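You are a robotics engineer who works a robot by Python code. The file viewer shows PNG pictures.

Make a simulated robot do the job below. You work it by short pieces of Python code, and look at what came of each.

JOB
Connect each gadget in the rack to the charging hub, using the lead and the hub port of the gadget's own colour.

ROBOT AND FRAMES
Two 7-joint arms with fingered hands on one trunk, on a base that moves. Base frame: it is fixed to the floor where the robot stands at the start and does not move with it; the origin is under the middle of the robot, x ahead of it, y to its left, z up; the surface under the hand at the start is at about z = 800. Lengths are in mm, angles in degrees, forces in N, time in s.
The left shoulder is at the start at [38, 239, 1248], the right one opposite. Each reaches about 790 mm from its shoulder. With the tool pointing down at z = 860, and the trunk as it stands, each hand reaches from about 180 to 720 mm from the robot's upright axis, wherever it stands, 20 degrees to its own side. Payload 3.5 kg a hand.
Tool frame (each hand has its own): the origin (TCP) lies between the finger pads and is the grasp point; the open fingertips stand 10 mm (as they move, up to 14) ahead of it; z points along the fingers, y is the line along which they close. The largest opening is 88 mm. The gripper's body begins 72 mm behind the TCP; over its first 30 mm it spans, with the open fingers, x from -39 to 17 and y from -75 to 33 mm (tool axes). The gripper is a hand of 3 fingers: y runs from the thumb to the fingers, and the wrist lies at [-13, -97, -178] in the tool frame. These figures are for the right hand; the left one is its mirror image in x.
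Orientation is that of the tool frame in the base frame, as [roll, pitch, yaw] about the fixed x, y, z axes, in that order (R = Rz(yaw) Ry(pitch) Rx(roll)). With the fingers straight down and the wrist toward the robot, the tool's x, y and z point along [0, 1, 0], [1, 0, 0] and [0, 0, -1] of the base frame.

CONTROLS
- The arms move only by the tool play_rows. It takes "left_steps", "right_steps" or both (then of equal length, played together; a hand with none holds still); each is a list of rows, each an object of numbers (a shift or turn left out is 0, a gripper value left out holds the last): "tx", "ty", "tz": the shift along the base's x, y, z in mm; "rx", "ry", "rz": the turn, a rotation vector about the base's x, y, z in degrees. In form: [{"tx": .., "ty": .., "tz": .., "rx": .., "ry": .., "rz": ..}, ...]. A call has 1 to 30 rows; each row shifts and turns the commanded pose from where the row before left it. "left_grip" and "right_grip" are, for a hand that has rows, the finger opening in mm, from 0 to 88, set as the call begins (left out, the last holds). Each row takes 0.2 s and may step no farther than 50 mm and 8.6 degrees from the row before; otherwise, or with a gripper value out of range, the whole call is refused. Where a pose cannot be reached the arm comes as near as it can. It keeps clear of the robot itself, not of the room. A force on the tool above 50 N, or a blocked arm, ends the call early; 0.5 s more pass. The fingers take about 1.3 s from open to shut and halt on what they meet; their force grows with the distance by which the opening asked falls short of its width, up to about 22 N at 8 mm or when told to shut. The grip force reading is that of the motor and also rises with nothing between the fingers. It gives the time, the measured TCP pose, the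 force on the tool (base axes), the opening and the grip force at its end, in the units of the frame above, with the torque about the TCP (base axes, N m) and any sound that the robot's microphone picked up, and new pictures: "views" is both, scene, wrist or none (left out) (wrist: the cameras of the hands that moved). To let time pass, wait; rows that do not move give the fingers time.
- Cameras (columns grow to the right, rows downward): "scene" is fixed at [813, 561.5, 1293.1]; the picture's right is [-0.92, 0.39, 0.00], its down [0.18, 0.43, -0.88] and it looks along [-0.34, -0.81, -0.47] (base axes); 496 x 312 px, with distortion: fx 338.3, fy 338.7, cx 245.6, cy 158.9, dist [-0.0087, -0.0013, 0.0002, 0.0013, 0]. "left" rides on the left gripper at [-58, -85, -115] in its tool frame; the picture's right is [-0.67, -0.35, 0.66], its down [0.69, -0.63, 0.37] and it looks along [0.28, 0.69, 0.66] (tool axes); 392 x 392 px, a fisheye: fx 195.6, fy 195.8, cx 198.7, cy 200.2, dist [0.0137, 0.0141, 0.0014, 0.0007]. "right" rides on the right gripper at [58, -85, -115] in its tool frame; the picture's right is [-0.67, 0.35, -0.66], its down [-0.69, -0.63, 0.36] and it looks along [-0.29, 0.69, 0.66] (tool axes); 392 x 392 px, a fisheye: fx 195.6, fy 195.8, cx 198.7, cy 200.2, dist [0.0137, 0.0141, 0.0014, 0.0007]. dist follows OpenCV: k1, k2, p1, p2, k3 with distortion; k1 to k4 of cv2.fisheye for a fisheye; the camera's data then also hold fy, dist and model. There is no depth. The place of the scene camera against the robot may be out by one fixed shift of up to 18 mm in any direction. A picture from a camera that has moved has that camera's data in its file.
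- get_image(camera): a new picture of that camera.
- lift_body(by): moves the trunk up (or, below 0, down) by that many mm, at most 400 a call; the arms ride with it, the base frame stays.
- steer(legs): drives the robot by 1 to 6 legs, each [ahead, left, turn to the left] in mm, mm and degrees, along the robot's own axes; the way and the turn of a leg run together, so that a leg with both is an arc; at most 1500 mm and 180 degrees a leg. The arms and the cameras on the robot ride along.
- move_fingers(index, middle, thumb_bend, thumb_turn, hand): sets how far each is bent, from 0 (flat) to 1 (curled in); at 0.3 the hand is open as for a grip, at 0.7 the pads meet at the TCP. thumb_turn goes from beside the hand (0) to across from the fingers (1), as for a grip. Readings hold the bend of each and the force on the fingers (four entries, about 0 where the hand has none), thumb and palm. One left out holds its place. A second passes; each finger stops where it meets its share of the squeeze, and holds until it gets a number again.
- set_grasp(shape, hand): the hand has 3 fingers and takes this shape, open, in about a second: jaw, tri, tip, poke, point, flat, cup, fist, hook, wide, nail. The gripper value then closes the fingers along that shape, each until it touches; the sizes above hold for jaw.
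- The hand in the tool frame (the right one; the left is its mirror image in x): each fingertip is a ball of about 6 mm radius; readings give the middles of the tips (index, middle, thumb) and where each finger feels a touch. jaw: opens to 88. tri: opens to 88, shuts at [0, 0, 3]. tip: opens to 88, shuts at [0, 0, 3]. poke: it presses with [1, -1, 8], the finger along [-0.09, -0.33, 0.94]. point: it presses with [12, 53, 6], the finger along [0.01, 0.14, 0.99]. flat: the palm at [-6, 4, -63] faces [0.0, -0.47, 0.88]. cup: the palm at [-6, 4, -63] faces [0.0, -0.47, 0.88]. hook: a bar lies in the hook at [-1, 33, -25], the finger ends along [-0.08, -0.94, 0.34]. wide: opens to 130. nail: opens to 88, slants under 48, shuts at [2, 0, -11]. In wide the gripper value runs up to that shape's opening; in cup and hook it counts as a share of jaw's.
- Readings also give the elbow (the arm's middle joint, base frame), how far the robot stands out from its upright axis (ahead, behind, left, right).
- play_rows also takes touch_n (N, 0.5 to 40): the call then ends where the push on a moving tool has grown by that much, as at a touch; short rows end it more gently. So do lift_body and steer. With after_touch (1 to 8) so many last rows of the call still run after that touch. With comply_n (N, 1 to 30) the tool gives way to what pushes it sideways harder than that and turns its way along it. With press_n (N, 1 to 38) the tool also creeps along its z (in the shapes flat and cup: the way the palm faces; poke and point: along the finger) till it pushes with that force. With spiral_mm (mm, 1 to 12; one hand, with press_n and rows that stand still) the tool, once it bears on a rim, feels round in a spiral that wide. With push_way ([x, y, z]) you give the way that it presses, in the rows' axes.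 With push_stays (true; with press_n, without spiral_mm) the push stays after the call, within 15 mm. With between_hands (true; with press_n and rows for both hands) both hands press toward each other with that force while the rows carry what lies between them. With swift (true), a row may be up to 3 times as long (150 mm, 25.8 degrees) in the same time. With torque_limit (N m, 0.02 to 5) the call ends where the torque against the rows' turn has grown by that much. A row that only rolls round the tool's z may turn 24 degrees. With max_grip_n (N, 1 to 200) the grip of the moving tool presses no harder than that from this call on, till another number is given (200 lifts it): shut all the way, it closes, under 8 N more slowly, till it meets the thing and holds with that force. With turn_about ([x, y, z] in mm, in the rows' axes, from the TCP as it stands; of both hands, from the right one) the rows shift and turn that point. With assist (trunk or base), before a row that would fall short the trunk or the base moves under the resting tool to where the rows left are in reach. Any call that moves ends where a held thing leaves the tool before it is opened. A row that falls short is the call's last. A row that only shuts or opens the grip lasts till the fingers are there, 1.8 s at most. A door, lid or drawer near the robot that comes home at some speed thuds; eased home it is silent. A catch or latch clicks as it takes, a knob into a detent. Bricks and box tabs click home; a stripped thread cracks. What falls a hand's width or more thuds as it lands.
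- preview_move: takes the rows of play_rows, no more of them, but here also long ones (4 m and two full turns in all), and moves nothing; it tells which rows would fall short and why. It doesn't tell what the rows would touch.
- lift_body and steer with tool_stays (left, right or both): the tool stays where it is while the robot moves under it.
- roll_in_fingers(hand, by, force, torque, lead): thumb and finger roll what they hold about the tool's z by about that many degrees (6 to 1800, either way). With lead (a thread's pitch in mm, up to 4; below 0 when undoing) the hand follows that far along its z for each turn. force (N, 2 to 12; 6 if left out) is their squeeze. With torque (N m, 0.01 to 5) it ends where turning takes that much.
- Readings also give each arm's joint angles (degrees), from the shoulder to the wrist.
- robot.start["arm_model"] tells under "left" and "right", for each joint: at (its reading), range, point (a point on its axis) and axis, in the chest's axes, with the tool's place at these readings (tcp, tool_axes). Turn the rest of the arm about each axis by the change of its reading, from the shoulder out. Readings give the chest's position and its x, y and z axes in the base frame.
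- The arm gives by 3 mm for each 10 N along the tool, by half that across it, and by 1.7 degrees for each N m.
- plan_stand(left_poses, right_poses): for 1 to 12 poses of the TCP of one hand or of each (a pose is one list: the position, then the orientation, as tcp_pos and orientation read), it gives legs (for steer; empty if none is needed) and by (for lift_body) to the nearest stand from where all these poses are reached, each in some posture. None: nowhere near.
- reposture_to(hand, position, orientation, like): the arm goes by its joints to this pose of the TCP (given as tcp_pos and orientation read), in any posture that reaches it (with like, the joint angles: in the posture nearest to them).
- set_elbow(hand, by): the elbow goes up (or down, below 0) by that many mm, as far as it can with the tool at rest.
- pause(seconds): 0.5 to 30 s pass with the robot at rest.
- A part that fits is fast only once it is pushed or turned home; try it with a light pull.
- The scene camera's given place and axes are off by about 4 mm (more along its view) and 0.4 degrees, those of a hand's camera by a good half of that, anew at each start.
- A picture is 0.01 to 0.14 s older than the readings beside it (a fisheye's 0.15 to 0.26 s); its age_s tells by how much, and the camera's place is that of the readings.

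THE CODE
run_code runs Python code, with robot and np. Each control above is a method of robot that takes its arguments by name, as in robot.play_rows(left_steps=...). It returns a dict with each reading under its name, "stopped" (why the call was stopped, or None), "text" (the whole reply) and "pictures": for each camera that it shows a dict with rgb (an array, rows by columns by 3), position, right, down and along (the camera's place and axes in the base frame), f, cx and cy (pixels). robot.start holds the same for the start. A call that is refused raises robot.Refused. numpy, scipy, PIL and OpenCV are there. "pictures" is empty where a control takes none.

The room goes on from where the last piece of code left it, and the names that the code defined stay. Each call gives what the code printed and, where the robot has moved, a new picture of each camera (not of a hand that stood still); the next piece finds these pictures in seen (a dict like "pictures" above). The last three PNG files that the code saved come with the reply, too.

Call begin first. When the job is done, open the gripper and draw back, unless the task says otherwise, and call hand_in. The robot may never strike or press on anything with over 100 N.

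Request:
begin()

```text
The code runs in /workdir/runs/start0.
time_s: 0.0
left_tcp_pos: [462.6, 63.5, 1076.1]
left_orientation: [-179.8, -0.1, 90.0]
left_ft_force: [-0.2, -1.0, 0.4]
left_wrist_torque: [0.01, 0.0, 0.01]
left_width: 87.7
left_grasp_force: 0.1
left_shape: jaw
left_bend: [0.3, 0.3, 0.3, 0.97]
left_finger forces: [0.0, 0.0, 0.0, 0.0, 0.0, 0.1]
left_fingertips: [[-5.0, 49.5, 2.1], [8.7, 50.0, 3.6], [0.0, -49.9, 0.9]]
left_joint angles: [40.7, -6.8, -13.3, 115.2, 58.1, -159.4, 89.2]
left_elbow: [223.9, 172.4, 1019.3]
right_tcp_pos: [395.8, -419.0, 1133.5]
right_orientation: [179.9, -0.3, 90.0]
right_ft_force: [0.2, -0.3, 0.1]
right_wrist_torque: [0.0, 0.04, 0.0]
right_width: 87.7
right_grasp_force: 0.1
right_shape: jaw
right_bend: [0.3, 0.3, 0.3, 0.97]
right_finger forces: [0.0, 0.0, 0.0, 0.0, 0.0, 0.0]
right_fingertips: [[4.6, 49.1, 1.7], [-8.9, 50.5, 3.7], [0.1, -49.9, 1.7]]
right_joint angles: [13.5, 130.9, -24.3, 122.1, 110.4, -31.6, 38.0]
right_elbow: [37.5, -478.4, 1434.6]
trunk travel left (down, up): [-320.0, 135.0]
robot x, y, heading: [2.8, 1.2, -0.0]
stands out: [527.0, 230.0, 308.0, 549.0]
chest position: [-11.6, -2.0, 1245.1]
chest axes: [[0.9987, 0.0001, -0.0514], [0.0, 1.0, 0.0015], [0.0514, -0.0015, 0.9987]]
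at 0 s; pictures: scene, right, left
```

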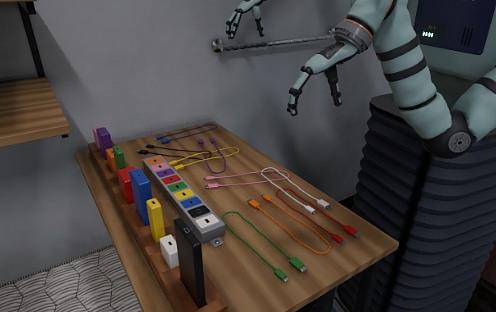

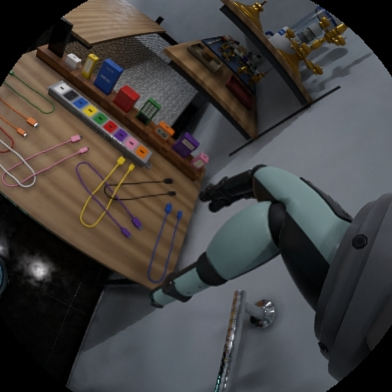

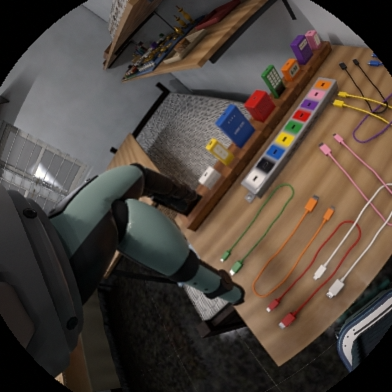

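```python
import numpy as np, cv2, json
from PIL import Image
print(robot.start.keys())
for k,v in robot.start['pictures'].items():
    print(k, {a:(b if a!='rgb' else b.shape) for a,b in v.items()})
def up(rgb,name,s=3,box=None):
    im=Image.fromarray(np.asarray(rgb).astype(np.uint8))
    if box: im=im.crop(box)
    im=im.resize((int(im.width*s),int(im.height*s)),Image.LANCZOS); im.save(name)
P=robot.start['pictures']
up(P['scene']['rgb'],'scene.png',4,(60,100,420,312))
up(P['left']['rgb'],'left.png',4,(150,10,392,372))
up(P['right']['rgb'],'right.png',5,(0,10,240,300))
print(robot.start['arm_model'])
import time
```

```text
dict_keys(['stopped', 'text', 'time_s', 'left_tcp_pos', 'left_orientation', 'left_ft_force', 'left_wrist_torque', 'left_width', 'left_grasp_force', 'left_shape', 'left_bend', 'left_finger forces', 'left_fingertips', 'left_joint angles', 'left_elbow', 'right_tcp_pos', 'right_orientation', 'right_ft_force', 'right_wrist_torque', 'right_width', 'right_grasp_force', 'right_shape', 'right_bend', 'right_finger forces', 'right_fingertips', 'right_joint angles', 'right_elbow', 'trunk travel left (down, up)', 'robot x, y, heading', 'stands out', 'chest position', 'chest axes', 'pictures', 'arm_model'])
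scene {'position': array([ 813. ,  561.5, 1293.1]), 'right': array([-0.9219,  0.3875,  0.    ]), 'down': array([ 0.1813,  0.4314, -0.8837]), 'along': array([-0.3424, -0.8147, -0.468 ]), 'f': 338.3, 'cx': 245.6, 'cy': 158.9, 'fy': 338.7, 'dist': array([-0.0087, -0.0013,  0.0002,  0.0013,  0.    ]), 'model': 'radial', 'age_s': 0.085, 'rgb': (312, 496, 3)}
right {'position': array([ 310.6, -360.6, 1249.8]), 'right': array([ 0.3503, -0.67  ,  0.6545]), 'down': array([-0.6286, -0.6862, -0.366 ]), 'along': array([ 0.6944, -0.2833, -0.6615]), 'f': 195.6, 'cx': 198.7, 'cy': 200.2, 'fy': 195.8, 'dist': array([0.0137, 0.0141, 0.0014, 0.0007]), 'model': 'fisheye', 'age_s': 0.239, 'rgb': (392, 392, 3)}
left {'position': array([ 377.8,    5.8, 1190.6]), 'right': array([-0.3492, -0.6681, -0.657 ]), 'down': array([-0.6296,  0.6867, -0.3636]), 'along': array([ 0.6941,  0.2867, -0.6604]), 'f': 195.6, 'cx': 198.7, 'cy': 200.2, 'fy': 195.8, 'dist': array([0.0137, 0.0141, 0.0014, 0.0007]), 'model': 'fisheye', 'age_s': 0.195, 'rgb': (392, 392, 3)}
{'left': {'at': [40.74, -6.82, -13.33, 115.24, 58.07, -159.42, 89.2], 'range': [[-66.0, 170.0], [-23.0, 147.0], [-147.0, 147.0], [2.0, 144.0], [-164.0, 164.0], [-164.0, 164.0], [-172.0, 172.0]], 'point': [[37.9, 174.9, 0.8], [50.9, 240.9, 5.4], [104.8, 224.1, -65.1], [250.3, 173.2, -211.8], [306.7, 136.7, -143.4], [375.9, 80.2, 29.3], [411.2, 80.1, -12.9]], 'axis': [[0.0004, -0.9558, -0.2941], [0.7566, -0.192, 0.6251], [-0.5975, 0.1854, 0.7802], [-0.433, -0.8935, -0.1192], [-0.3558, 0.291, -0.8881], [-0.9849, -0.0123, -0.1726], [-0.6422, 0.0017, 0.7665]], 'slides': [False, False, False, False, False, False, False], 'tcp': [481.8, 67.1, -143.3], 'tool_axes': [[0.0002, 1.0, -0.002], [0.9987, -0.0001, 0.0516], [0.0516, -0.002, -0.9987]]}, 'right': {'at':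 [13.46, 130.86, -24.34, 122.13, 110.36, -31.63, 38.02], 'range': [[-66.0, 170.0], [-23.0, 147.0], [-147.0, 147.0], [2.0, 144.0], [-164.0, 164.0], [-164.0, 164.0], [-172.0, 172.0]], 'point': [[37.8, -171.1, 1.4], [42.5, -238.3, 2.0], [33.9, -306.9, 60.3], [42.1, -472.7, 193.3], [134.8, -473.3, 168.7], [305.0, -428.5, 86.0], [340.3, -428.4, 43.9]], 'axis': [[-0.0006, -0.9549, 0.297], [-0.9722, -0.069, -0.2238], [-0.0946, -0.7585, 0.6447], [0.2055, 0.6188, 0.7582], [0.8752, 0.2305, -0.4253], [0.7314, -0.6808, -0.0399], [0.6429, 0.0009, -0.766]], 'slides': [False, False, False, False, False, False, False], 'tcp': [411.0, -415.7, -86.5], 'tool_axes': [[-0.0019, 1.0, -0.0005], [0.9986, 0.0019, 0.0524], [0.0524, -0.0004, -0.9986]]}}
at 0 s; pictures: scene.png, left.png, right.png
```

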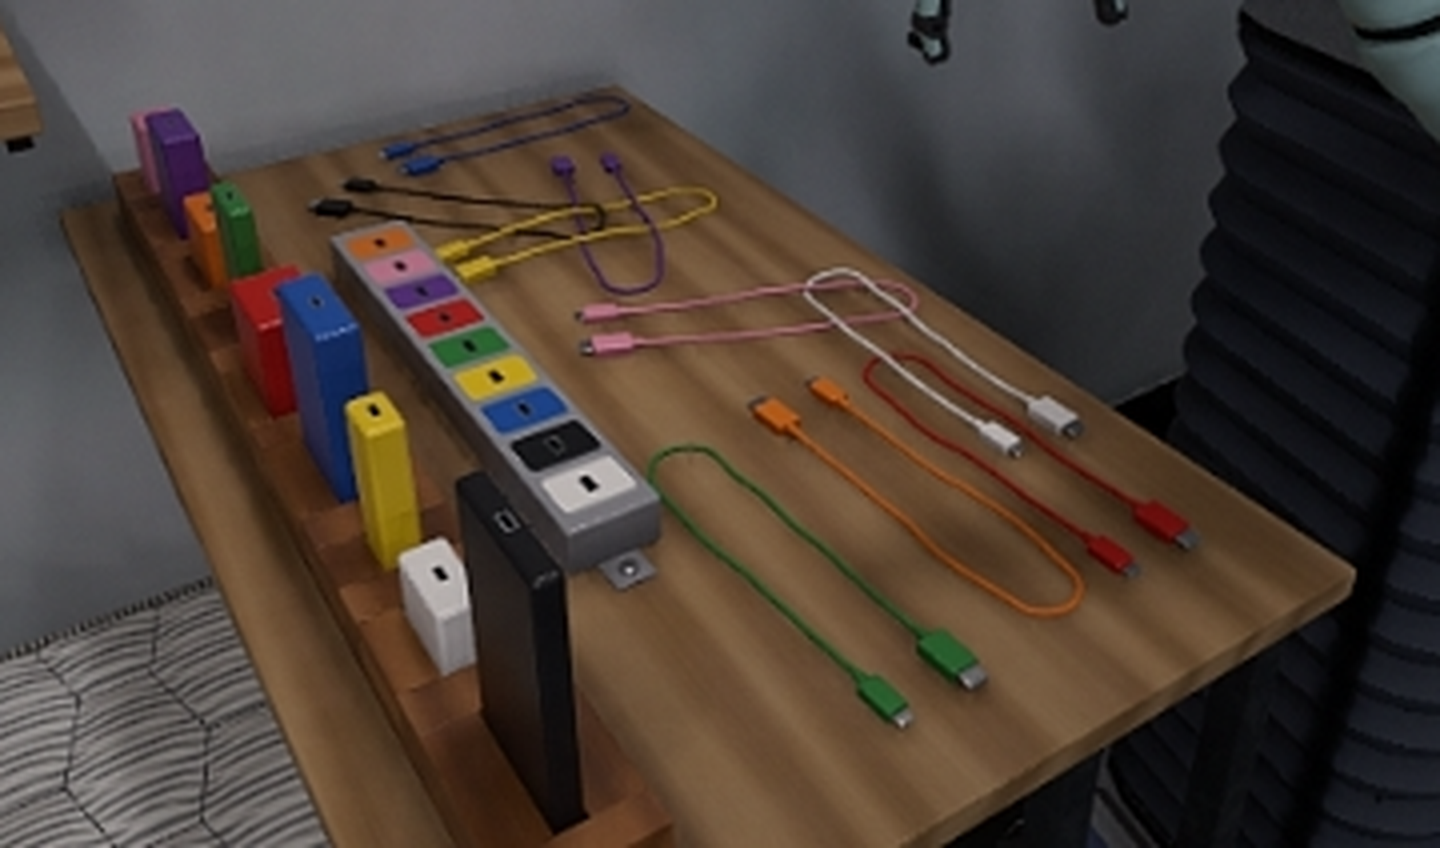

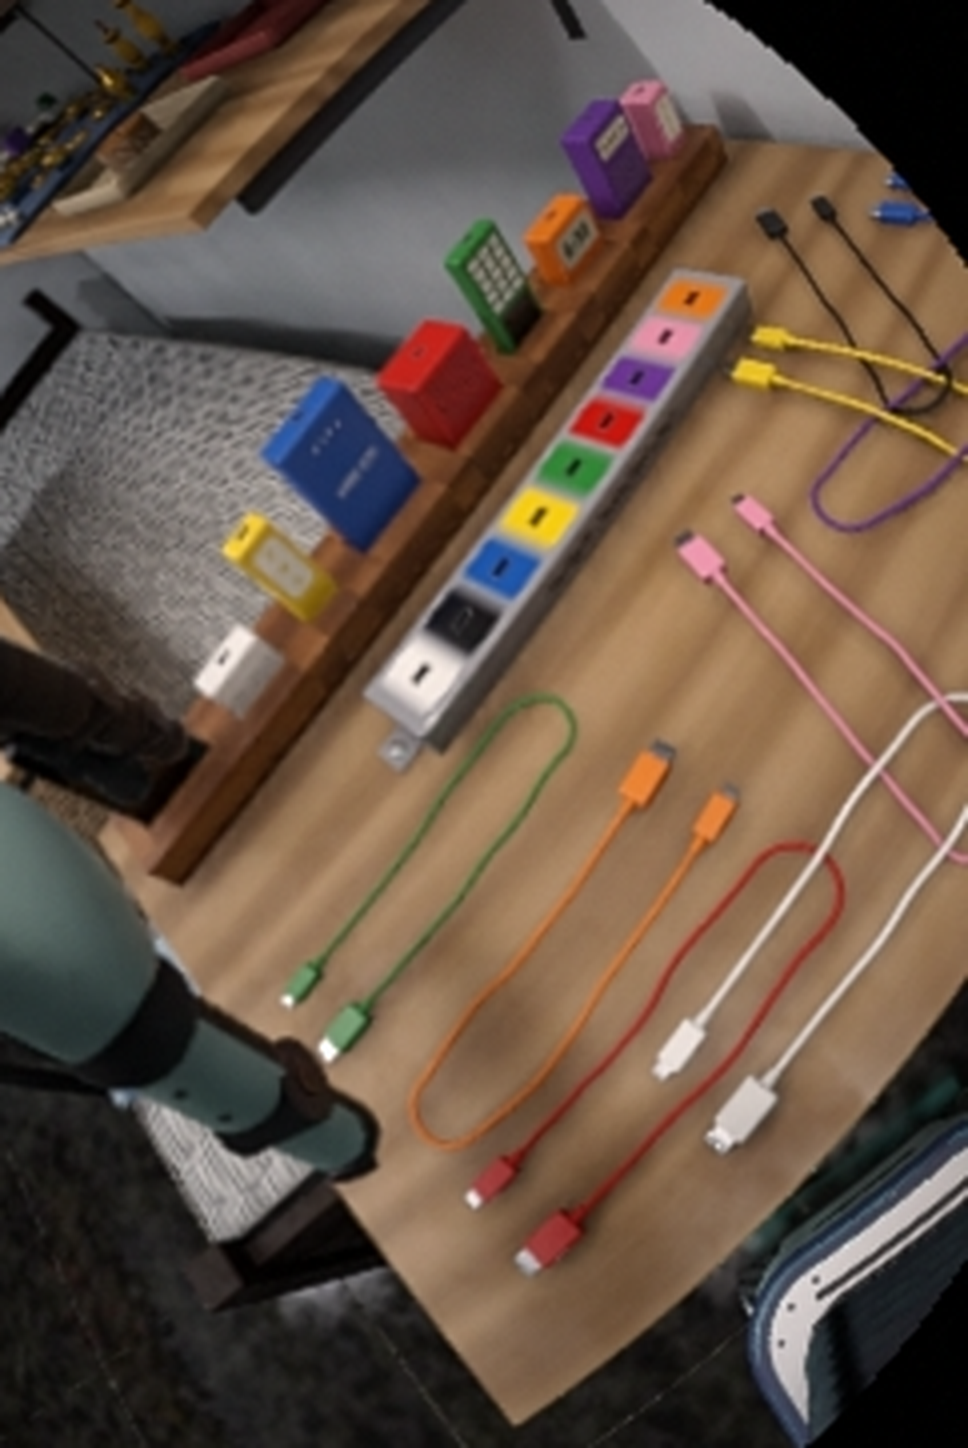

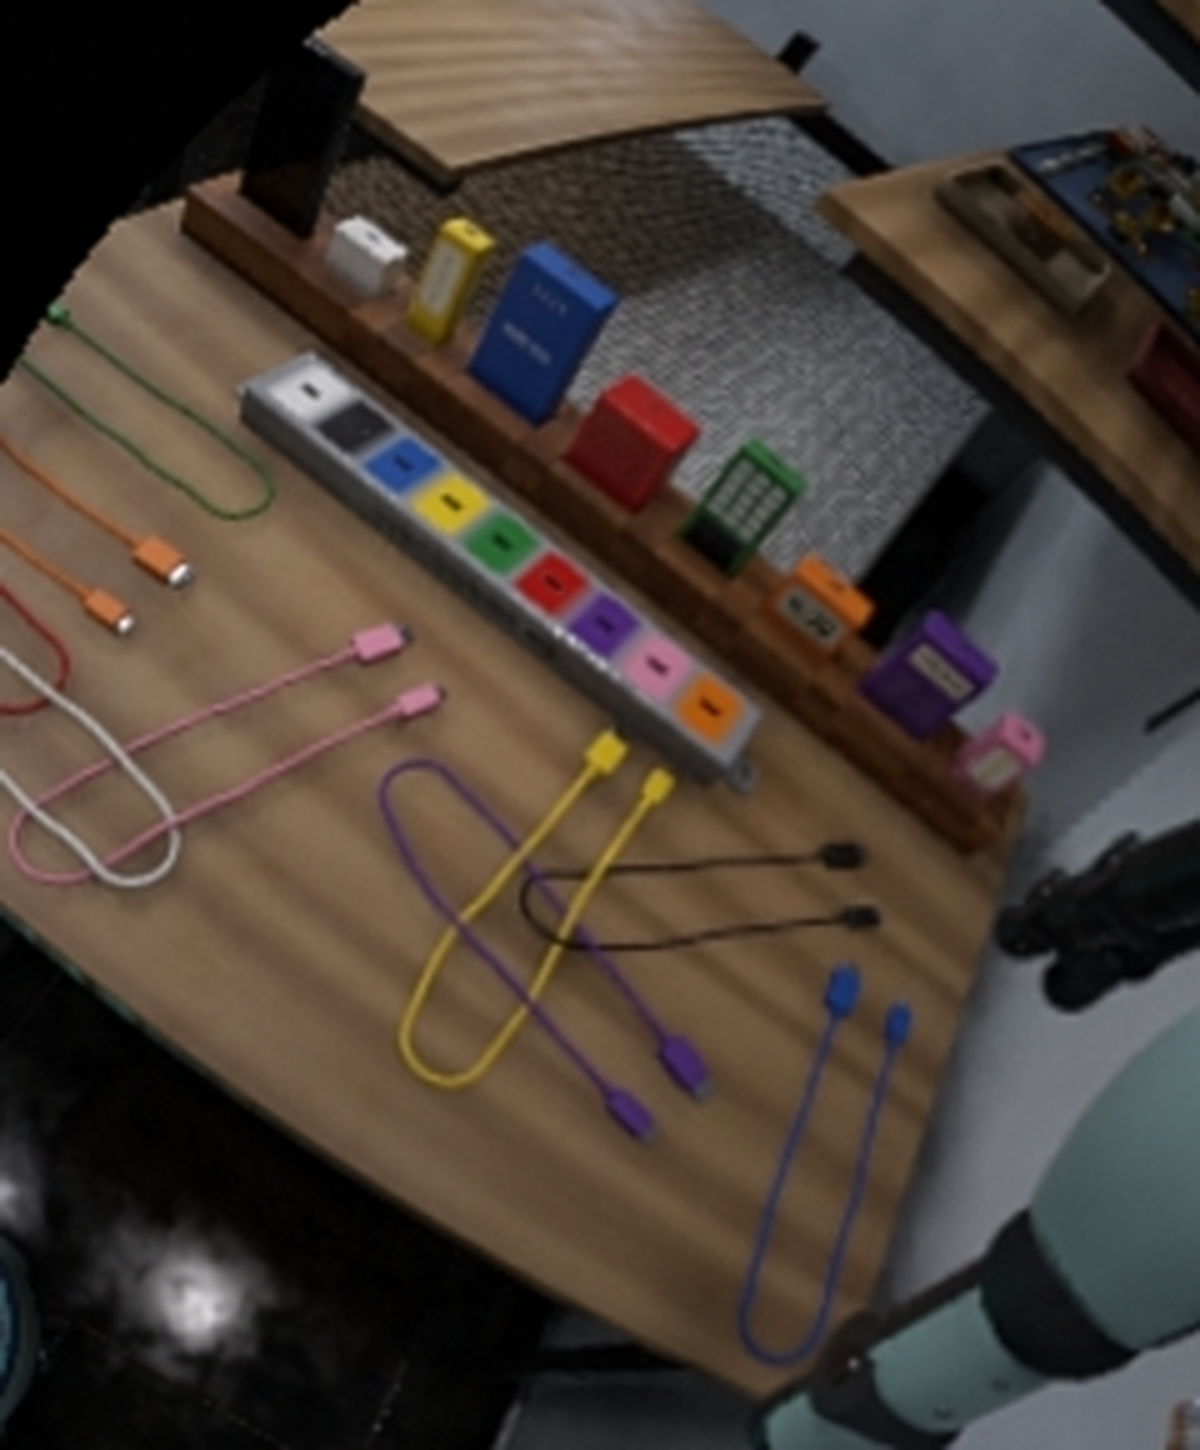

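```python
lib = r'''
import numpy as np, cv2, json, pickle, time
from PIL import Image, ImageDraw
from scipy.spatial.transform import Rotation as Rot
from scipy.optimize import least_squares
np.set_printoptions(precision=2,suppress=True,linewidth=160)
def up(rgb,name,s=3,box=None):
    im=Image.fromarray(np.asarray(rgb).astype(np.uint8))
    if box: im=im.crop(box)
    im=im.resize((int(im.width*s),int(im.height*s)),Image.LANCZOS); im.save(name)
def camR(c):
    M=np.array([c['right'],c['down'],c['along']],float)
    U,S,V=np.linalg.svd(M); return U@V
def proj(c,X):
    X=np.asarray(X,float); q=(X-np.asarray(c['position']))@camR(c).T
    x,y,z=q[...,0],q[...,1],q[...,2]; d=c['dist']
    if c['model']=='fisheye':
        r=np.hypot(x,y)+1e-12; t=np.arctan2(r,z)
        td=t*(1+d[0]*t**2+d[1]*t**4+d[2]*t**6+d[3]*t**8)
        return np.stack([c['f']*td*x/r+c['cx'],c['fy']*td*y/r+c['cy']],-1)
    x=x/z;y=y/z;r2=x*x+y*y;k=1+d[0]*r2+d[1]*r2**2+d[4]*r2**3
    return np.stack([c['f']*(x*k+2*d[2]*x*y+d[3]*(r2+2*x*x))+c['cx'],c['fy']*(y*k+d[2]*(r2+2*y*y)+2*d[3]*x*y)+c['cy']],-1)
def ray(c,uv):
    uv=np.asarray(uv,float); a=(uv[...,0]-c['cx'])/c['f']; b=(uv[...,1]-c['cy'])/c['fy']; d=c['dist']
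    if c['model']=='fisheye':
        td=np.hypot(a,b)+1e-12; t=td.copy()
        for i in range(20): t=td/(1+d[0]*t**2+d[1]*t**4+d[2]*t**6+d[3]*t**8)
        q=np.stack([np.sin(t)*a/td,np.sin(t)*b/td,np.cos(t)],-1)
    else:
        x,y=a.copy(),b.copy()
        for i in range(10):
            r2=x*x+y*y;k=1+d[0]*r2+d[1]*r2**2+d[4]*r2**3
            x,y=(a-2*d[2]*x*y-d[3]*(r2+2*x*x))/k,(b-d[2]*(r2+2*y*y)-2*d[3]*x*y)/k
        q=np.stack([x,y,np.ones_like(x)],-1); q/=np.linalg.norm(q,axis=-1,keepdims=True)
    return q@camR(c)
def onz(c,uv,z):
    r=ray(c,uv); p=np.asarray(c['position']); return p+r*((z-p[2])/r[...,2])[...,None]
def tri(obs):
    A=np.zeros((3,3));b=np.zeros(3)
    for c,uv in obs:
        r=ray(c,uv);M=np.eye(3)-np.outer(r,r);A+=M;b+=M@np.asarray(c['position'])
    X=np.linalg.solve(A,b)
    return X,[float(np.linalg.norm(proj(c,X)-np.asarray(uv))) for c,uv in obs]
def ortho(c,z,x0,x1,y0,y1,s=1.5,grid=50):
    # picture: up=+x, left=+y
    H=int((x1-x0)*s);W=int((y1-y0)*s)
    xs=x1-(np.arange(H)+.5)/s; ys=y1-(np.arange(W)+.5)/s
    X=np.stack([*np.meshgrid(xs,ys,indexing='ij'),np.full((H,W),z)],-1)
    uv=proj(c,X).astype(np.float32)
    im=cv2.remap(np.asarray(c['rgb']).astype(np.uint8),uv[...,0],uv[...,1],cv2.INTER_CUBIC)
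    if grid:
        for x in np.arange(np.ceil(x0/grid)*grid,x1,grid):
            r=int((x1-x)*s); cv2.line(im,(0,r),(8,r),(255,255,255),1); cv2.putText(im,'%d'%x,(10,r+4),0,.38,(255,255,255),1,cv2.LINE_AA)
            for y in np.arange(np.ceil(y0/grid)*grid,y1,grid):
                cv2.circle(im,(int((y1-y)*s),r),1,(0,255,255),-1)
        for y in np.arange(np.ceil(y0/grid)*grid,y1,grid):
            q=int((y1-y)*s); cv2.line(im,(q,0),(q,8),(255,255,255),1); cv2.putText(im,'%d'%y,(q-14,20),0,.38,(255,255,255),1,cv2.LINE_AA)
    return im
def sv(im,name): Image.fromarray(np.asarray(im).astype(np.uint8)).save(name)
def Rm(o): return Rot.from_euler('xyz',o,degrees=True).as_matrix()
def Eu(R): return Rot.from_matrix(R).as_euler('xyz',degrees=True)
def rv(v): return Rot.from_rotvec(np.asarray(v,float),degrees=True).as_matrix()
def unit(v): v=np.asarray(v,float); return v/np.linalg.norm(v)
'''
open('lib.py','w').write(lib); exec(lib)
P=robot.start['pictures']
sv(ortho(P['left'],800,200,800,-600,400,1.4),'ol.png')
sv(ortho(P['right'],800,200,800,-600,400,1.4),'or.png')
# triangulate hub ports
L={'white':(420,674),'orange':(690,298),'green':(573,467)}
Rr={'white':(311,391),'orange':(710,708),'green':(502,541)}
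for k in L:
    print(k,tri([(P['left'],(150+(L[k][0]+.5)/4-.5,10+(L[k][1]+.5)/4-.5)),(P['right'],((Rr[k][0]+.5)/5-.5,10+(Rr[k][1]+.5)/5-.5))]))
L={'white':(223,658),'yellow':(243,536),'blue':(296,420),'red':(419,353),'orange':(556,214),'pink':(643,92),'pinkA':(700,553),'yelA':(752,374),'orA':(645,778)}
Rr={'white':(374,238),'yellow':(471,232),'blue':(576,270),'red':(665,405),'orange':(836,585),'pink':(1023,734),'pinkA':(379,642),'yelA':(606,751),'orA':(159,557)}
for k in L:
    print(k,tri([(P['left'],(150+(L[k][0]+.5)/4-.5,10+(L[k][1]+.5)/4-.5)),(P['right'],((Rr[k][0]+.5)/5-.5,10+(Rr[k][1]+.5)/5-.5))]))
```

```text
white (array([667.94,  10.18, 833.46]), [0.7015439205988001, 0.5593377340722625])
orange (array([ 722.42, -304.77,  832.98]), [0.6860118763743057, 0.6087991300165407])
green (array([ 693.99, -147.29,  834.91]), [0.5977588517314778, 0.5002181375100737])
white (array([760.56,  91.81, 871.37]), [0.7425120433756907, 0.6028089273571775])
yellow (array([771.85,  24.85, 917.74]), [0.415592525607304, 0.3343043764381333])
blue (array([788.05, -49.11, 937.78]), [0.01651729163274054, 0.013455744230177985])
red (array([ 804.88, -142.8 ,  898.72]), [0.8063757238254607, 0.6828662217328545])
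orange (array([ 820.18, -300.18,  887.63]), [0.14682250651567597, 0.1302826523644419])
pink (array([ 848.4 , -453.46,  895.02]), [0.10802614283490031, 0.0985377771910817])
pinkA (array([ 602.57, -153.15,  811.3 ]), [0.9907333160055762, 0.8201590635537346])
yelA (array([ 662.02, -282.07,  809.97]), [0.4514783364728976, 0.3968459013333122])
orA (array([535.6 , -38.08, 810.54]), [0.5677985174662562, 0.44303929345503007])
at 0 s; pictures: ol.png, or.png
```

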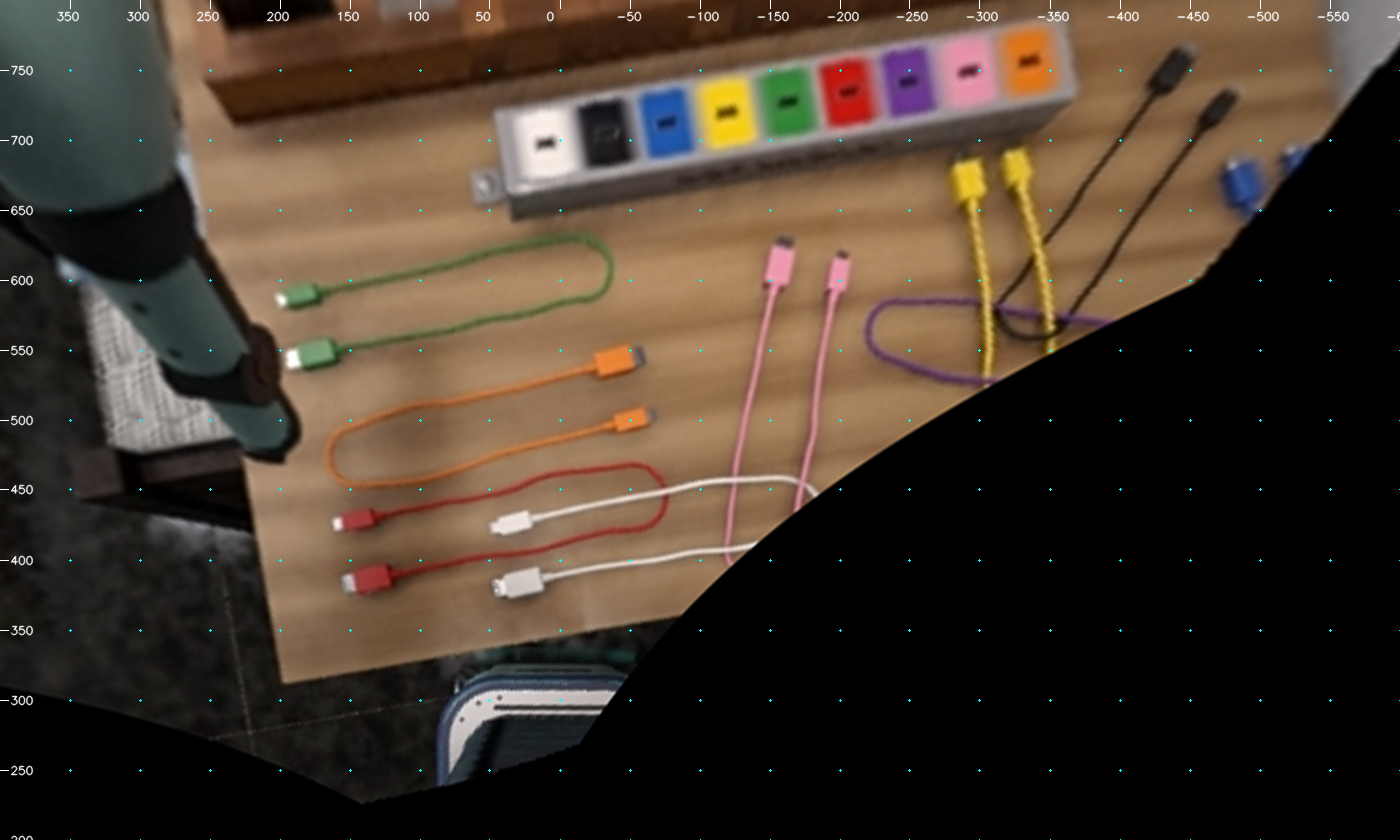

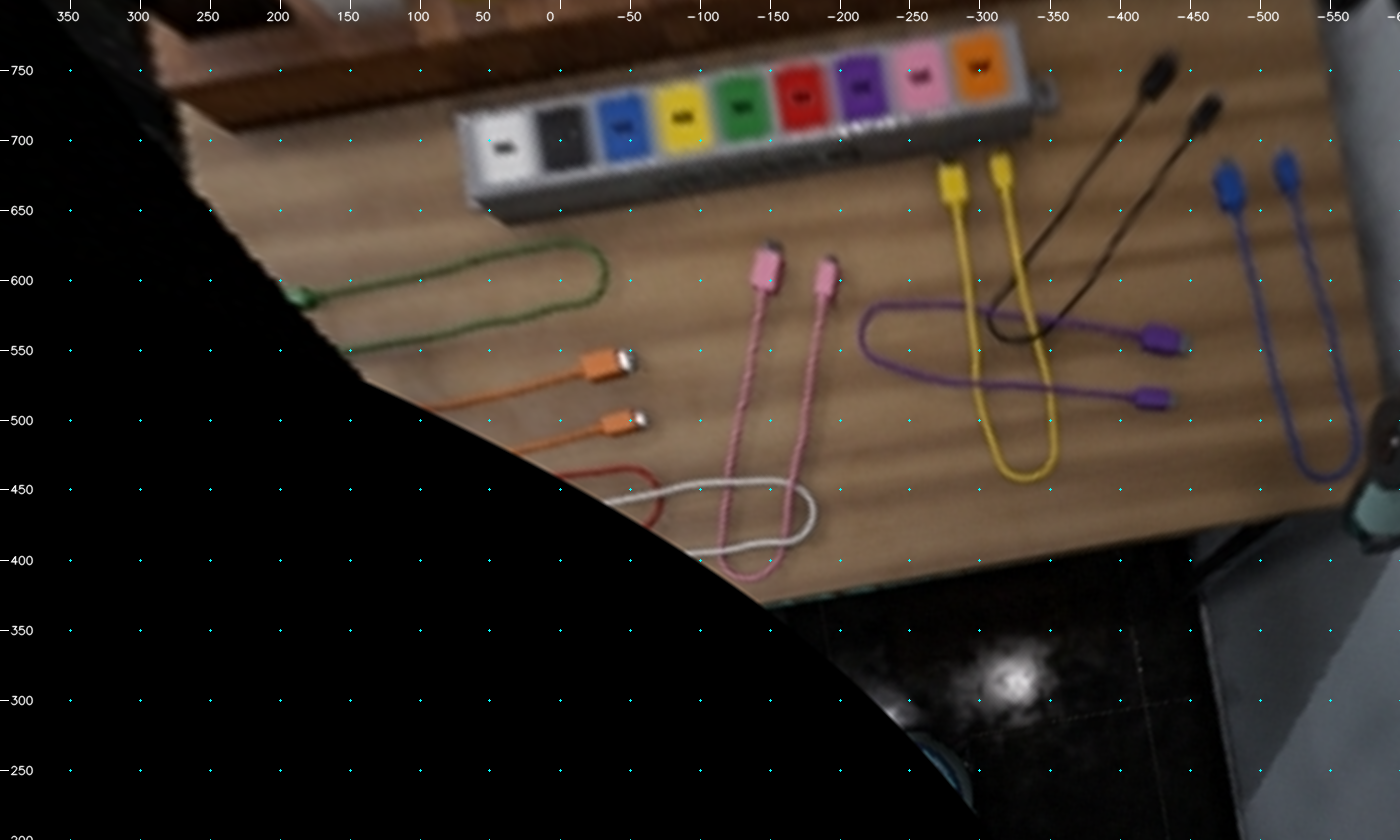

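```python
lib2 = r'''
class St: pass
if 'S' not in globals():
    S=St(); S.r=robot.start; S.shots=[]
def upd(r):
    S.r=r; return r
def pose(h): return np.array(S.r[h+'_tcp_pos'],float), Rm(S.r[h+'_orientation'])
def mkrows(p0,R0,p1,R1,step=40,ang=7.5,n=None):
    d=np.asarray(p1,float)-p0; w=Rot.from_matrix(R1@R0.T).as_rotvec(degrees=True)
    if n is None: n=int(max(1,np.ceil(np.linalg.norm(d)/step),np.ceil(np.linalg.norm(w)/ang)))
    return [dict(tx=d[0]/n,ty=d[1]/n,tz=d[2]/n,rx=w[0]/n,ry=w[1]/n,rz=w[2]/n) for i in range(n)]
def fl(rows): return [{k:float(v) for k,v in r.items()} for r in rows]
def play(h,rows,grip=None,**kw):
    a={h+'_steps':fl(rows)}
    if grip is not None: a[h+'_grip']=float(grip)
    r=upd(robot.play_rows(**a,**kw))
    return r
def stat(h):
    r=S.r
    print(h,'p',np.array(r[h+'_tcp_pos']),'o',np.array(r[h+'_orientation']),'F',np.array(r[h+'_ft_force']),'w',r[h+'_width'],'g',r[h+'_grasp_force'],'q',np.round(r[h+'_joint angles']).astype(int),'el',np.round(r[h+'_elbow']).astype(int),'stop',r['stopped'])
def prev(h,p1,R1):
    p0,R0=pose(h); r=robot.preview_move(**{h+'_steps':fl(mkrows(p0,R0,p1,R1)[:30])}); return r
def go(h,p1,R1=None,step=40,ang=7.5,fix=0,**kw):
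    p0,R0=pose(h)
    if R1 is None: R1=R0
    rows=mkrows(p0,R0,p1,R1,step,ang)
    while rows:
        r=play(h,rows[:30],**kw); rows=rows[30:]
        if r['stopped']: print('STOP',r['stopped']); return r
    for i in range(fix):
        p0,R0=pose(h)
        if np.linalg.norm(p0-p1)<0.25 and Rot.from_matrix(R1@R0.T).magnitude()<0.004: break
        if np.linalg.norm(p0-p1)>8: break
        r=play(h,mkrows(p0,R0,p1,R1)+[{'tx':0}])
    p0,R0=pose(h); e=np.linalg.norm(p0-p1); a=np.degrees(Rot.from_matrix(R1@R0.T).magnitude())
    if e>3 or a>2: print('SHORT',h,round(e,1),round(a,1))
    return r
def shot(h,tag=''):
    r=robot.get_image(camera=h); c=dict(r['pictures'][h]); c['h']=h; c['tag']=tag
    if h!='scene':
        c['tp'],c['tR']=pose(h)
    S.shots.append(c); c['id']=len(S.shots)-1
    return c
TH=np.radians(9.8); U=np.array([np.cos(TH),np.sin(TH),0]); V=np.array([-np.sin(TH),np.cos(TH),0]); Z=np.array([0,0,1.])
def uvz(u,v,z): return U*u+V*v+Z*z
def touv(p): p=np.asarray(p); return np.array([p@U,p@V,p[2]])
def rect(c,X,half=30,N=480,upv=(0,0,1)):
    # perspective close-up toward point X
    p=np.asarray(c['position']); d=np.asarray(X,float)-p; D=np.linalg.norm(d); a=d/D
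    r=unit(np.cross(a,upv)); dn=np.cross(a,r)
    g=(np.arange(N)+.5-N/2)/N*2*half
    Q=X+g[None,:,None]*r+g[:,None,None]*dn
    uv=proj(c,Q).astype(np.float32)
    return cv2.remap(np.asarray(c['rgb']).astype(np.uint8),uv[...,0],uv[...,1],cv2.INTER_LANCZOS4)
'''
open('lib2.py','w').write(lib2); exec(lib2)
r=robot.get_image(camera='left'); print(r.keys()); print(r['text'][:600])
p,R=pose('left')
r=prev('left',[560,60,900],R); print(r)
```

```text
dict_keys(['stopped', 'text', 'taken', 'pictures'])
taken
{'stopped': None, 'text': 'every row is in reach\nleft fingertips at the last pose, as now bent (base frame): [[608.0, 56.0, 899.0], [609.0, 70.0, 898.0], [509.0, 61.0, 900.0]]', 'every row is in reach': '', 'left fingertips at the last pose, as now bent (base frame)': [[608.0, 56.0, 899.0], [609.0, 70.0, 898.0], [509.0, 61.0, 900.0]], 'pictures': {}}
at 0 s; pictures: scene
```

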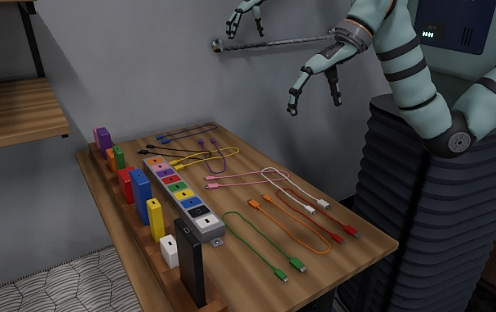

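```python
p,R=pose('left')
r=go('left',[570,40,930],R); stat('left')
c0=shot('left')
r=go('left',[570,30,850],R); stat('left')
c1=shot('left')
print(c1['position'])
sv(np.hstack([rect(c1,np.array([536,-42,806.]),30,480,(1,0,0)),rect(c1,np.array([497,-50,806.]),30,480,(1,0,0)),rect(c1,np.array([668,10,833.]),30,480)]),'a.png')
```

```text
left p [570.   39.2 929.5] o [-179.8   -0.1   90. ] F [-1.3 -0.8 -0.8] w 87.7 g 0.1 q [ 49  14 -38  80  42 -96  77] el [ 274  256 1055] stop None
SHORT left 3.2 0.1
left p [568.8  32.7 851.1] o [-179.7   -0.2   90. ] F [0.5 0.  0.4] w 87.7 g 0.0 q [ 48  11 -45  68  33 -80  76] el [ 263  245 1046] stop None
[483.1 -26.3 966.2]
at 3 s; pictures: scene, left, a.png
```

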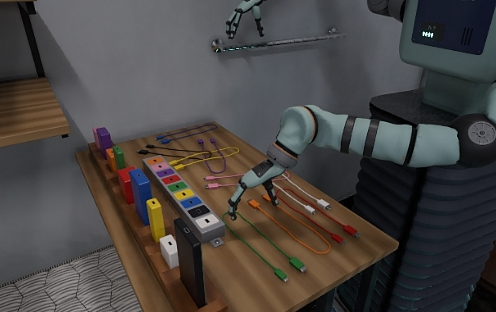

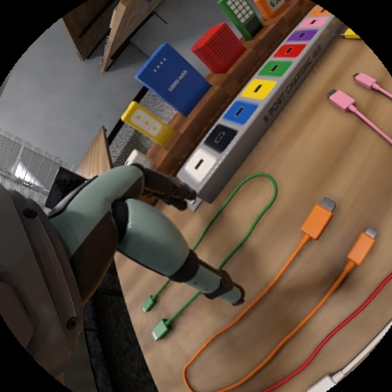

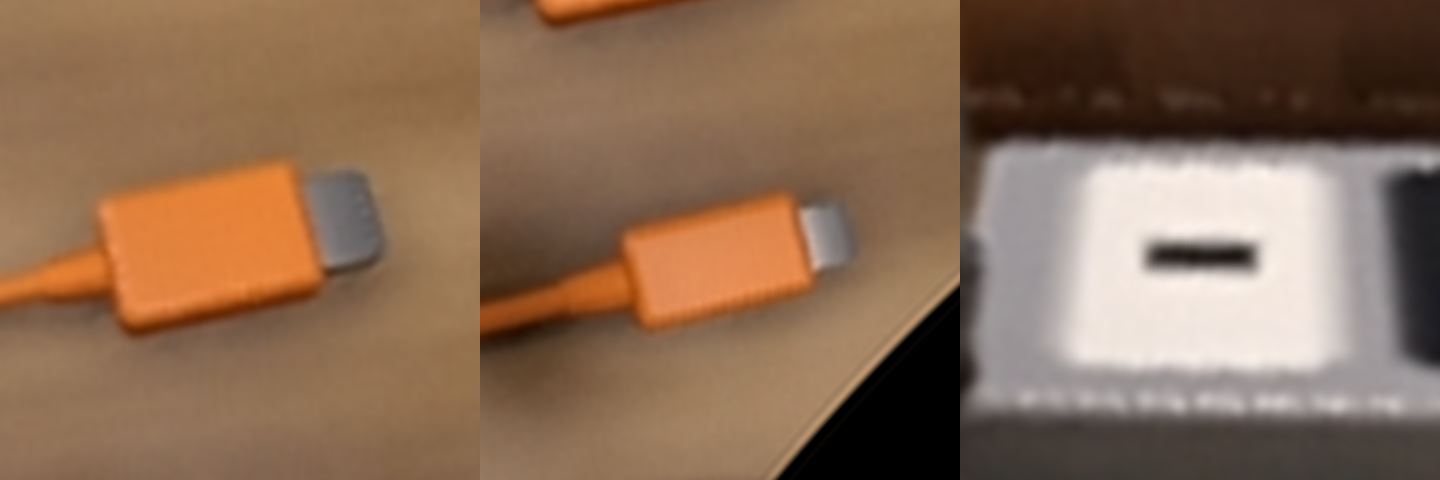

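```python
print(S.r['text'])
r=upd(robot.pause(seconds=1)); stat('left'); print(r['chest position'],r['robot x, y, heading'])
lib3=r'''
AM=robot.start['arm_model']
def fk(h,q,chest=None):
    m=AM[h]; R=np.eye(3); t=np.zeros(3); pts=[];axs=[]
    for i in range(7):
        a=unit(m['axis'][i]); p=np.array(m['point'][i])
        pts.append(R@p+t); axs.append(R@a)
        Ri=rv(a*(q[i]-m['at'][i])); t=R@(p-Ri@p)+t; R=R@Ri
    P=R@np.array(m['tcp'])+t; T=R@np.array(m['tool_axes']).T
    if chest is None: chest=(np.array(S.r['chest position']),np.array(S.r['chest axes']).T)
    cp,cR=chest
    return cR@P+cp, cR@T, np.array(pts)@cR.T+cp, np.array(axs)@cR.T
def ik(h,p,R,q0,chest=None,it=60):
    rg=np.array(AM[h]['range']); lo=rg[:,0]+4; hi=rg[:,1]-4; q=np.clip(np.array(q0,float),lo,hi)
    for k in range(it):
        P,T,pts,axs=fk(h,q,chest)
        e=np.r_[p-P,Rot.from_matrix(R@T.T).as_rotvec()*200]
        if np.linalg.norm(e)<0.5: break
        J=np.vstack([np.cross(axs,P-pts).T,axs.T*200])
        for rep in range(3):
            dq=np.degrees(J.T@np.linalg.solve(J@J.T+100*np.eye(6),e))
            bad=((q<=lo)&(dq<0))|((q>=hi)&(dq>0))
            if not bad.any(): break
            J[:,bad]=0
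        m=np.abs(dq).max()
        if m>15: dq*=15/m
        q=np.clip(q+dq,lo,hi)
    return q,np.linalg.norm(e)
'''
open('lib3.py','w').write(lib3); exec(lib3)
for h in ('left','right'):
    P_,T_,pts,axs=fk(h,S.r[h+'_joint angles']); print(P_,Eu(T_)); print(pts)
```

```text
time_s: 3.3
left_tcp_pos: [568.8, 32.7, 851.1]
left_orientation: [-179.7, -0.2, 90.0]
left_ft_force: [0.5, 0.0, 0.4]
left_wrist_torque: [-0.01, -0.01, 0.01]
left_width: 87.7
left_grasp_force: 0.0
left_shape: jaw
left_bend: [0.3, 0.3, 0.3, 0.97]
left_finger forces: [0.1, 0.1, 0.1, 0.0, 0.0, 0.0]
left_fingertips: [[-5.0, 49.5, 2.1], [8.7, 50.0, 3.6], [0.0, -49.9, 0.9]]
left_joint angles: [47.6, 11.2, -44.6, 67.6, 33.0, -79.8, 75.6]
left_elbow: [262.6, 245.2, 1046.4]
right_tcp_pos: [396.1, -418.9, 1133.8]
right_orientation: [-180.0, -0.3, 90.0]
right_ft_force: [0.3, -0.3, 0.1]
right_wrist_torque: [-0.01, -0.01, 0.0]
right_width: 87.7
right_grasp_force: 0.1
right_shape: jaw
right_bend: [0.3, 0.3, 0.3, 0.97]
right_finger forces: [0.0, 0.0, 0.0, 0.0, 0.0, 0.1]
right_fingertips: [[4.6, 49.1, 1.7], [-8.9, 50.5, 3.7], [0.1, -49.9, 1.7]]
right_joint angles: [13.6, 130.9, -24.4, 122.1, 110.6, -31.7, 37.9]
right_elbow: [37.5, -478.4, 1434.6]
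left joints allow a turn about the tool's z of: [80.0, -60.0]
trunk travel left (down, up): [-320.0, 135.0]
robot x, y, heading: [2.8, 1.2, -0.0]
stands out: [633.0, 230.0, 318.0, 549.0]
chest position: [-11.1, -2.0, 1245.1]
chest axes: [[0.9987, 0.0001, -0.0518], [0.0, 1.0, 0.0015], [0.0518, -0.0015, 0.9987]]
left p [568.7  32.9 851.4] o [-179.8   -0.1   90. ] F [ 0.5  0.1 -0.1] w 87.7 g 0.0 q [ 48  11 -45  68  33 -80  76] el [ 263  245 1046] stop None
[-11.2, -1.8, 1245.1] [2.8, 1.2, -0.0]
[568.94  32.38 853.99] [180.    -0.04  89.97]
[[  26.69  173.1  1244.18]
 [  41.69  238.61 1249.7 ]
 [ 104.86  247.44 1185.75]
 [ 265.25  243.99 1045.93]
 [ 340.79  188.36 1026.16]
 [ 472.07   45.04 1031.86]
 [ 505.16   45.04  987.9 ]]
[ 394.78 -417.42 1137.51] [179.95  -0.04  90.15]
[[  26.62 -172.9  1244.3 ]
 [  31.4  -240.1  1244.58]
 [  25.72 -308.74 1303.18]
 [  40.57 -474.65 1435.47]
 [ 131.93 -475.27 1406.28]
 [ 297.83 -430.48 1315.24]
 [ 330.91 -430.31 1271.37]]
at 4 s; pictures: scene
```

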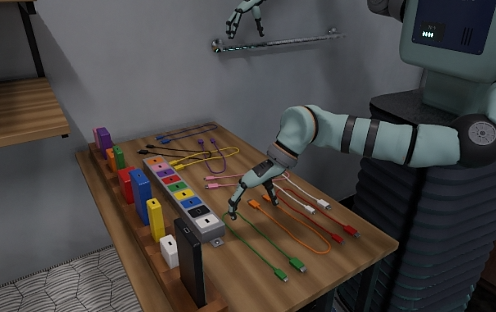

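```python
for d in [(0,0,0),(0,-1,0),(0,-1,0),(0,-1,0),(0,1,0),(0,1,0),(0,0,0),(1,0,0),(1,0,0),(-1,0,0),(0,0,1),(0,0,1),(0,0,-1),(0,0,20),(0,0,0),(0,20,0),(0,0,0),(0,-20,0),(0,0,0)]:
    r=play('left',[dict(tx=d[0],ty=d[1],tz=d[2])]); print(d,r['left_tcp_pos'],r['left_orientation'],r['time_s'],r['left_elbow'],r['chest position'])
```

```text
(0, 0, 0) [568.7, 32.8, 851.4] [-179.8, -0.1, 90.0] 4.5 [263.0, 245.1, 1046.0] [-11.2, -1.8, 1245.1]
(0, -1, 0) [568.8, 32.5, 850.6] [-179.7, -0.1, 90.0] 5.0 [262.0, 243.2, 1042.1] [-11.2, -1.8, 1245.1]
(0, -1, 0) [568.2, 31.0, 849.7] [-179.8, -0.1, 90.0] 5.4 [264.5, 239.9, 1046.2] [-11.2, -1.8, 1245.1]
(0, -1, 0) [568.8, 28.9, 851.3] [-179.7, -0.1, 90.0] 5.9 [262.9, 242.4, 1047.2] [-11.2, -1.9, 1245.1]
(0, 1, 0) [570.2, 30.3, 850.7] [-179.8, -0.1, 90.0] 6.5 [262.9, 242.4, 1047.2] [-11.2, -1.9, 1245.1]
(0, 1, 0) [569.2, 30.2, 850.1] [-179.8, -0.1, 90.0] 6.8 [263.1, 242.3, 1047.0] [-11.2, -1.8, 1245.1]
(0, 0, 0) [569.2, 30.3, 850.0] [-179.8, -0.1, 90.0] 7.1 [263.1, 242.3, 1047.0] [-11.2, -1.8, 1245.1]
(1, 0, 0) [570.3, 31.4, 850.2] [-179.7, -0.1, 90.0] 7.8 [263.1, 242.3, 1047.0] [-11.2, -1.8, 1245.1]
(1, 0, 0) [571.4, 31.3, 850.0] [-179.7, -0.1, 90.0] 8.1 [267.3, 240.8, 1045.6] [-11.2, -1.8, 1245.1]
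(-1, 0, 0) [571.4, 31.2, 850.0] [-179.8, -0.1, 90.0] 8.4 [267.3, 240.8, 1045.6] [-11.2, -1.9, 1245.1]
(0, 0, 1) [569.8, 30.8, 851.8] [-179.8, -0.1, 90.0] 9.1 [263.4, 243.0, 1045.2] [-11.2, -1.8, 1245.1]
(0, 0, 1) [569.8, 30.4, 852.1] [-179.7, -0.1, 90.0] 9.7 [263.4, 243.0, 1045.2] [-11.2, -1.8, 1245.1]
(0, 0, -1) [569.8, 30.3, 852.2] [-179.8, -0.1, 90.0] 9.9 [263.4, 243.0, 1045.2] [-11.2, -1.9, 1245.1]
(0, 0, 20) [570.5, 31.9, 871.1] [-179.8, -0.1, 90.0] 10.6 [266.8, 244.4, 1047.1] [-11.3, -1.7, 1245.1]
(0, 0, 0) [570.6, 31.8, 870.8] [-179.7, -0.1, 90.0] 10.8 [266.8, 244.4, 1047.1] [-11.1, -1.9, 1245.1]
(0, 20, 0) [569.2, 51.9, 871.8] [-179.8, 0.0, 90.0] 11.5 [262.7, 262.5, 1044.2] [-12.2, -1.2, 1243.6]
(0, 0, 0) [569.8, 50.2, 872.2] [-179.8, -0.1, 90.0] 11.8 [260.5, 262.4, 1044.5] [-12.1, -2.4, 1244.0]
(0, -20, 0) [570.2, 32.2, 871.6] [-179.7, -0.1, 90.0] 12.6 [267.5, 247.4, 1051.1] [-12.2, -2.1, 1243.7]
(0, 0, 0) [570.3, 31.9, 871.6] [-179.8, -0.1, 90.0] 13.2 [267.5, 247.4, 1051.1] [-12.1, -2.2, 1243.7]
at 13 s; pictures: scene, left
```

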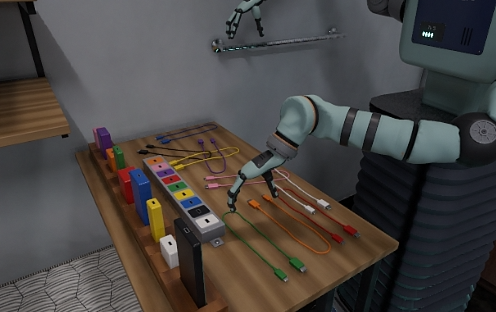

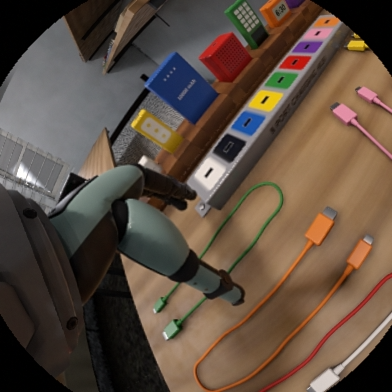

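```python
lib4=r'''
if not hasattr(S,'cmd'): S.cmd={}
def cmd(h):
    p,R=pose(h)
    if h in S.cmd:
        cp,cR=S.cmd[h]
        if np.linalg.norm(cp-p)<5 and Rot.from_matrix(cR@R.T).magnitude()<0.04: return cp.copy(),cR.copy()
    return p,R
def play(h,rows,grip=None,**kw):
    a={h+'_steps':fl(rows)}
    if grip is not None: a[h+'_grip']=float(grip)
    cp,cR=cmd(h)
    r=upd(robot.play_rows(**a,**kw))
    if r['stopped'] or any(k in kw for k in('press_n','comply_n','turn_about')): S.cmd.pop(h,None)
    else:
        for w in rows:
            cp=cp+np.array([w.get(k,0) for k in('tx','ty','tz')]); cR=rv([w.get(k,0) for k in('rx','ry','rz')])@cR
        S.cmd[h]=(cp,cR)
    return r
def go(h,p1,R1=None,step=40,ang=7.5,fix=0,tol=0.6,**kw):
    p1=np.asarray(p1,float); p0,R0=cmd(h)
    if R1 is None: R1=R0
    rows=mkrows(p0,R0,p1,R1,step,ang)
    while rows:
        r=play(h,rows[:30],**kw); rows=rows[30:]
        if r['stopped']: print('STOP',r['stopped']); return r
    for i in range(fix):
        p0,R0=pose(h)
        if np.linalg.norm(p0-p1)<tol and Rot.from_matrix(R1@R0.T).magnitude()<0.009: break
        if np.linalg.norm(p0-p1)>8: break
        r=play(h,mkrows(p0,R0,p0+(p1-p0)*.7,R1)+[{'tx':0}])
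    p0,R0=pose(h); e=np.linalg.norm(p0-p1); a=np.degrees(Rot.from_matrix(R1@R0.T).magnitude())
    if e>4 or a>2: print('SHORT',h,round(e,1),round(a,1))
    return r
def prev(h,*wps):
    p0,R0=cmd(h); rows=[]
    for p1,R1 in wps:
        rows+=mkrows(p0,R0,p1,R1,80,15); p0,R0=np.asarray(p1,float),R1
    return robot.preview_move(**{h+'_steps':fl(rows[:30])})['text']
def settle(h,t=0.5):
    return upd(robot.pause(seconds=t))
'''
open('lib4.py','w').write(lib4); exec(lib4)
R=Rm([180,0,160])
pc=np.array([660,10,975.]); pt=pc-R@np.array([-58,-85,-115]); print(pt)
print(prev('left',(pt+[0,0,30],R),(pt,R)))
```

```text
[634.57 109.71 860.  ]
left hand would fall short: row 5, 6 (row 5: the arm is stretched; short by 17.0 mm and 11.0 degrees; the last pose is in reach with the trunk moved by -150.0 mm; with assist the robot looks for a place from which the rows are in reach)
left fingertips at the last pose, as now bent (base frame): [[656.0, 153.0, 859.0], [643.0, 159.0, 858.0], [617.0, 62.0, 859.0]]
at 13 s; pictures: scene
```

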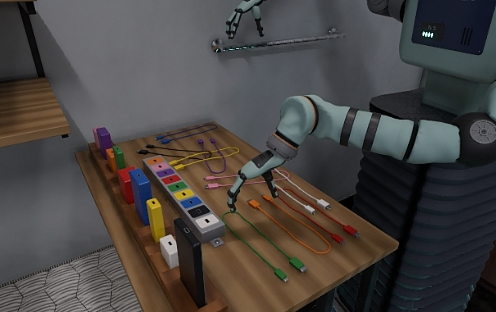

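```python
r=go('left',[500,60,1000])
P=robot.start['pictures']
X,e=tri([(P['scene'],(216,45)),(P['right'],(262,313))]); print('bar mount',X,touv(X),e)
X,e=tri([(P['scene'],(219,48)),(P['right'],(240,292))]); print('bar end',X,touv(X),e)
for uv in [(62/4+60,213/4+100),(615/4+60,85/4+100),(1355/4+60,570/4+100)]:
    print('table corner',touv(onz(P['scene'],np.array(uv),802)))
for uv in [(1025/5,10+800/5),(985/5,10+960/5),(870/5,10+1300/5)]:
    print('table right edge',touv(onz(P['right'],np.array(uv),802)))
up(P['right']['rgb'],'a.png',3)
```

```text
bar mount [ 422.17 -626.   1082.28] [ 309.46 -688.72 1082.28] [2.5586175831757085, 5.527502116361147]
bar end [ 430.79 -562.88 1081.66] [ 328.69 -627.99 1081.66] [3.181791586429244, 7.36576539302269]
table corner [ 837.21 -693.96  802.  ]
table corner [ 332.47 -699.76  802.  ]
table corner [327.59 126.45 802.  ]
table right edge [ 826.54 -663.2   802.  ]
table right edge [ 663.56 -672.84  802.  ]
table right edge [ 411.89 -668.67  802.  ]
at 14 s; pictures: scene, left, a.png
```

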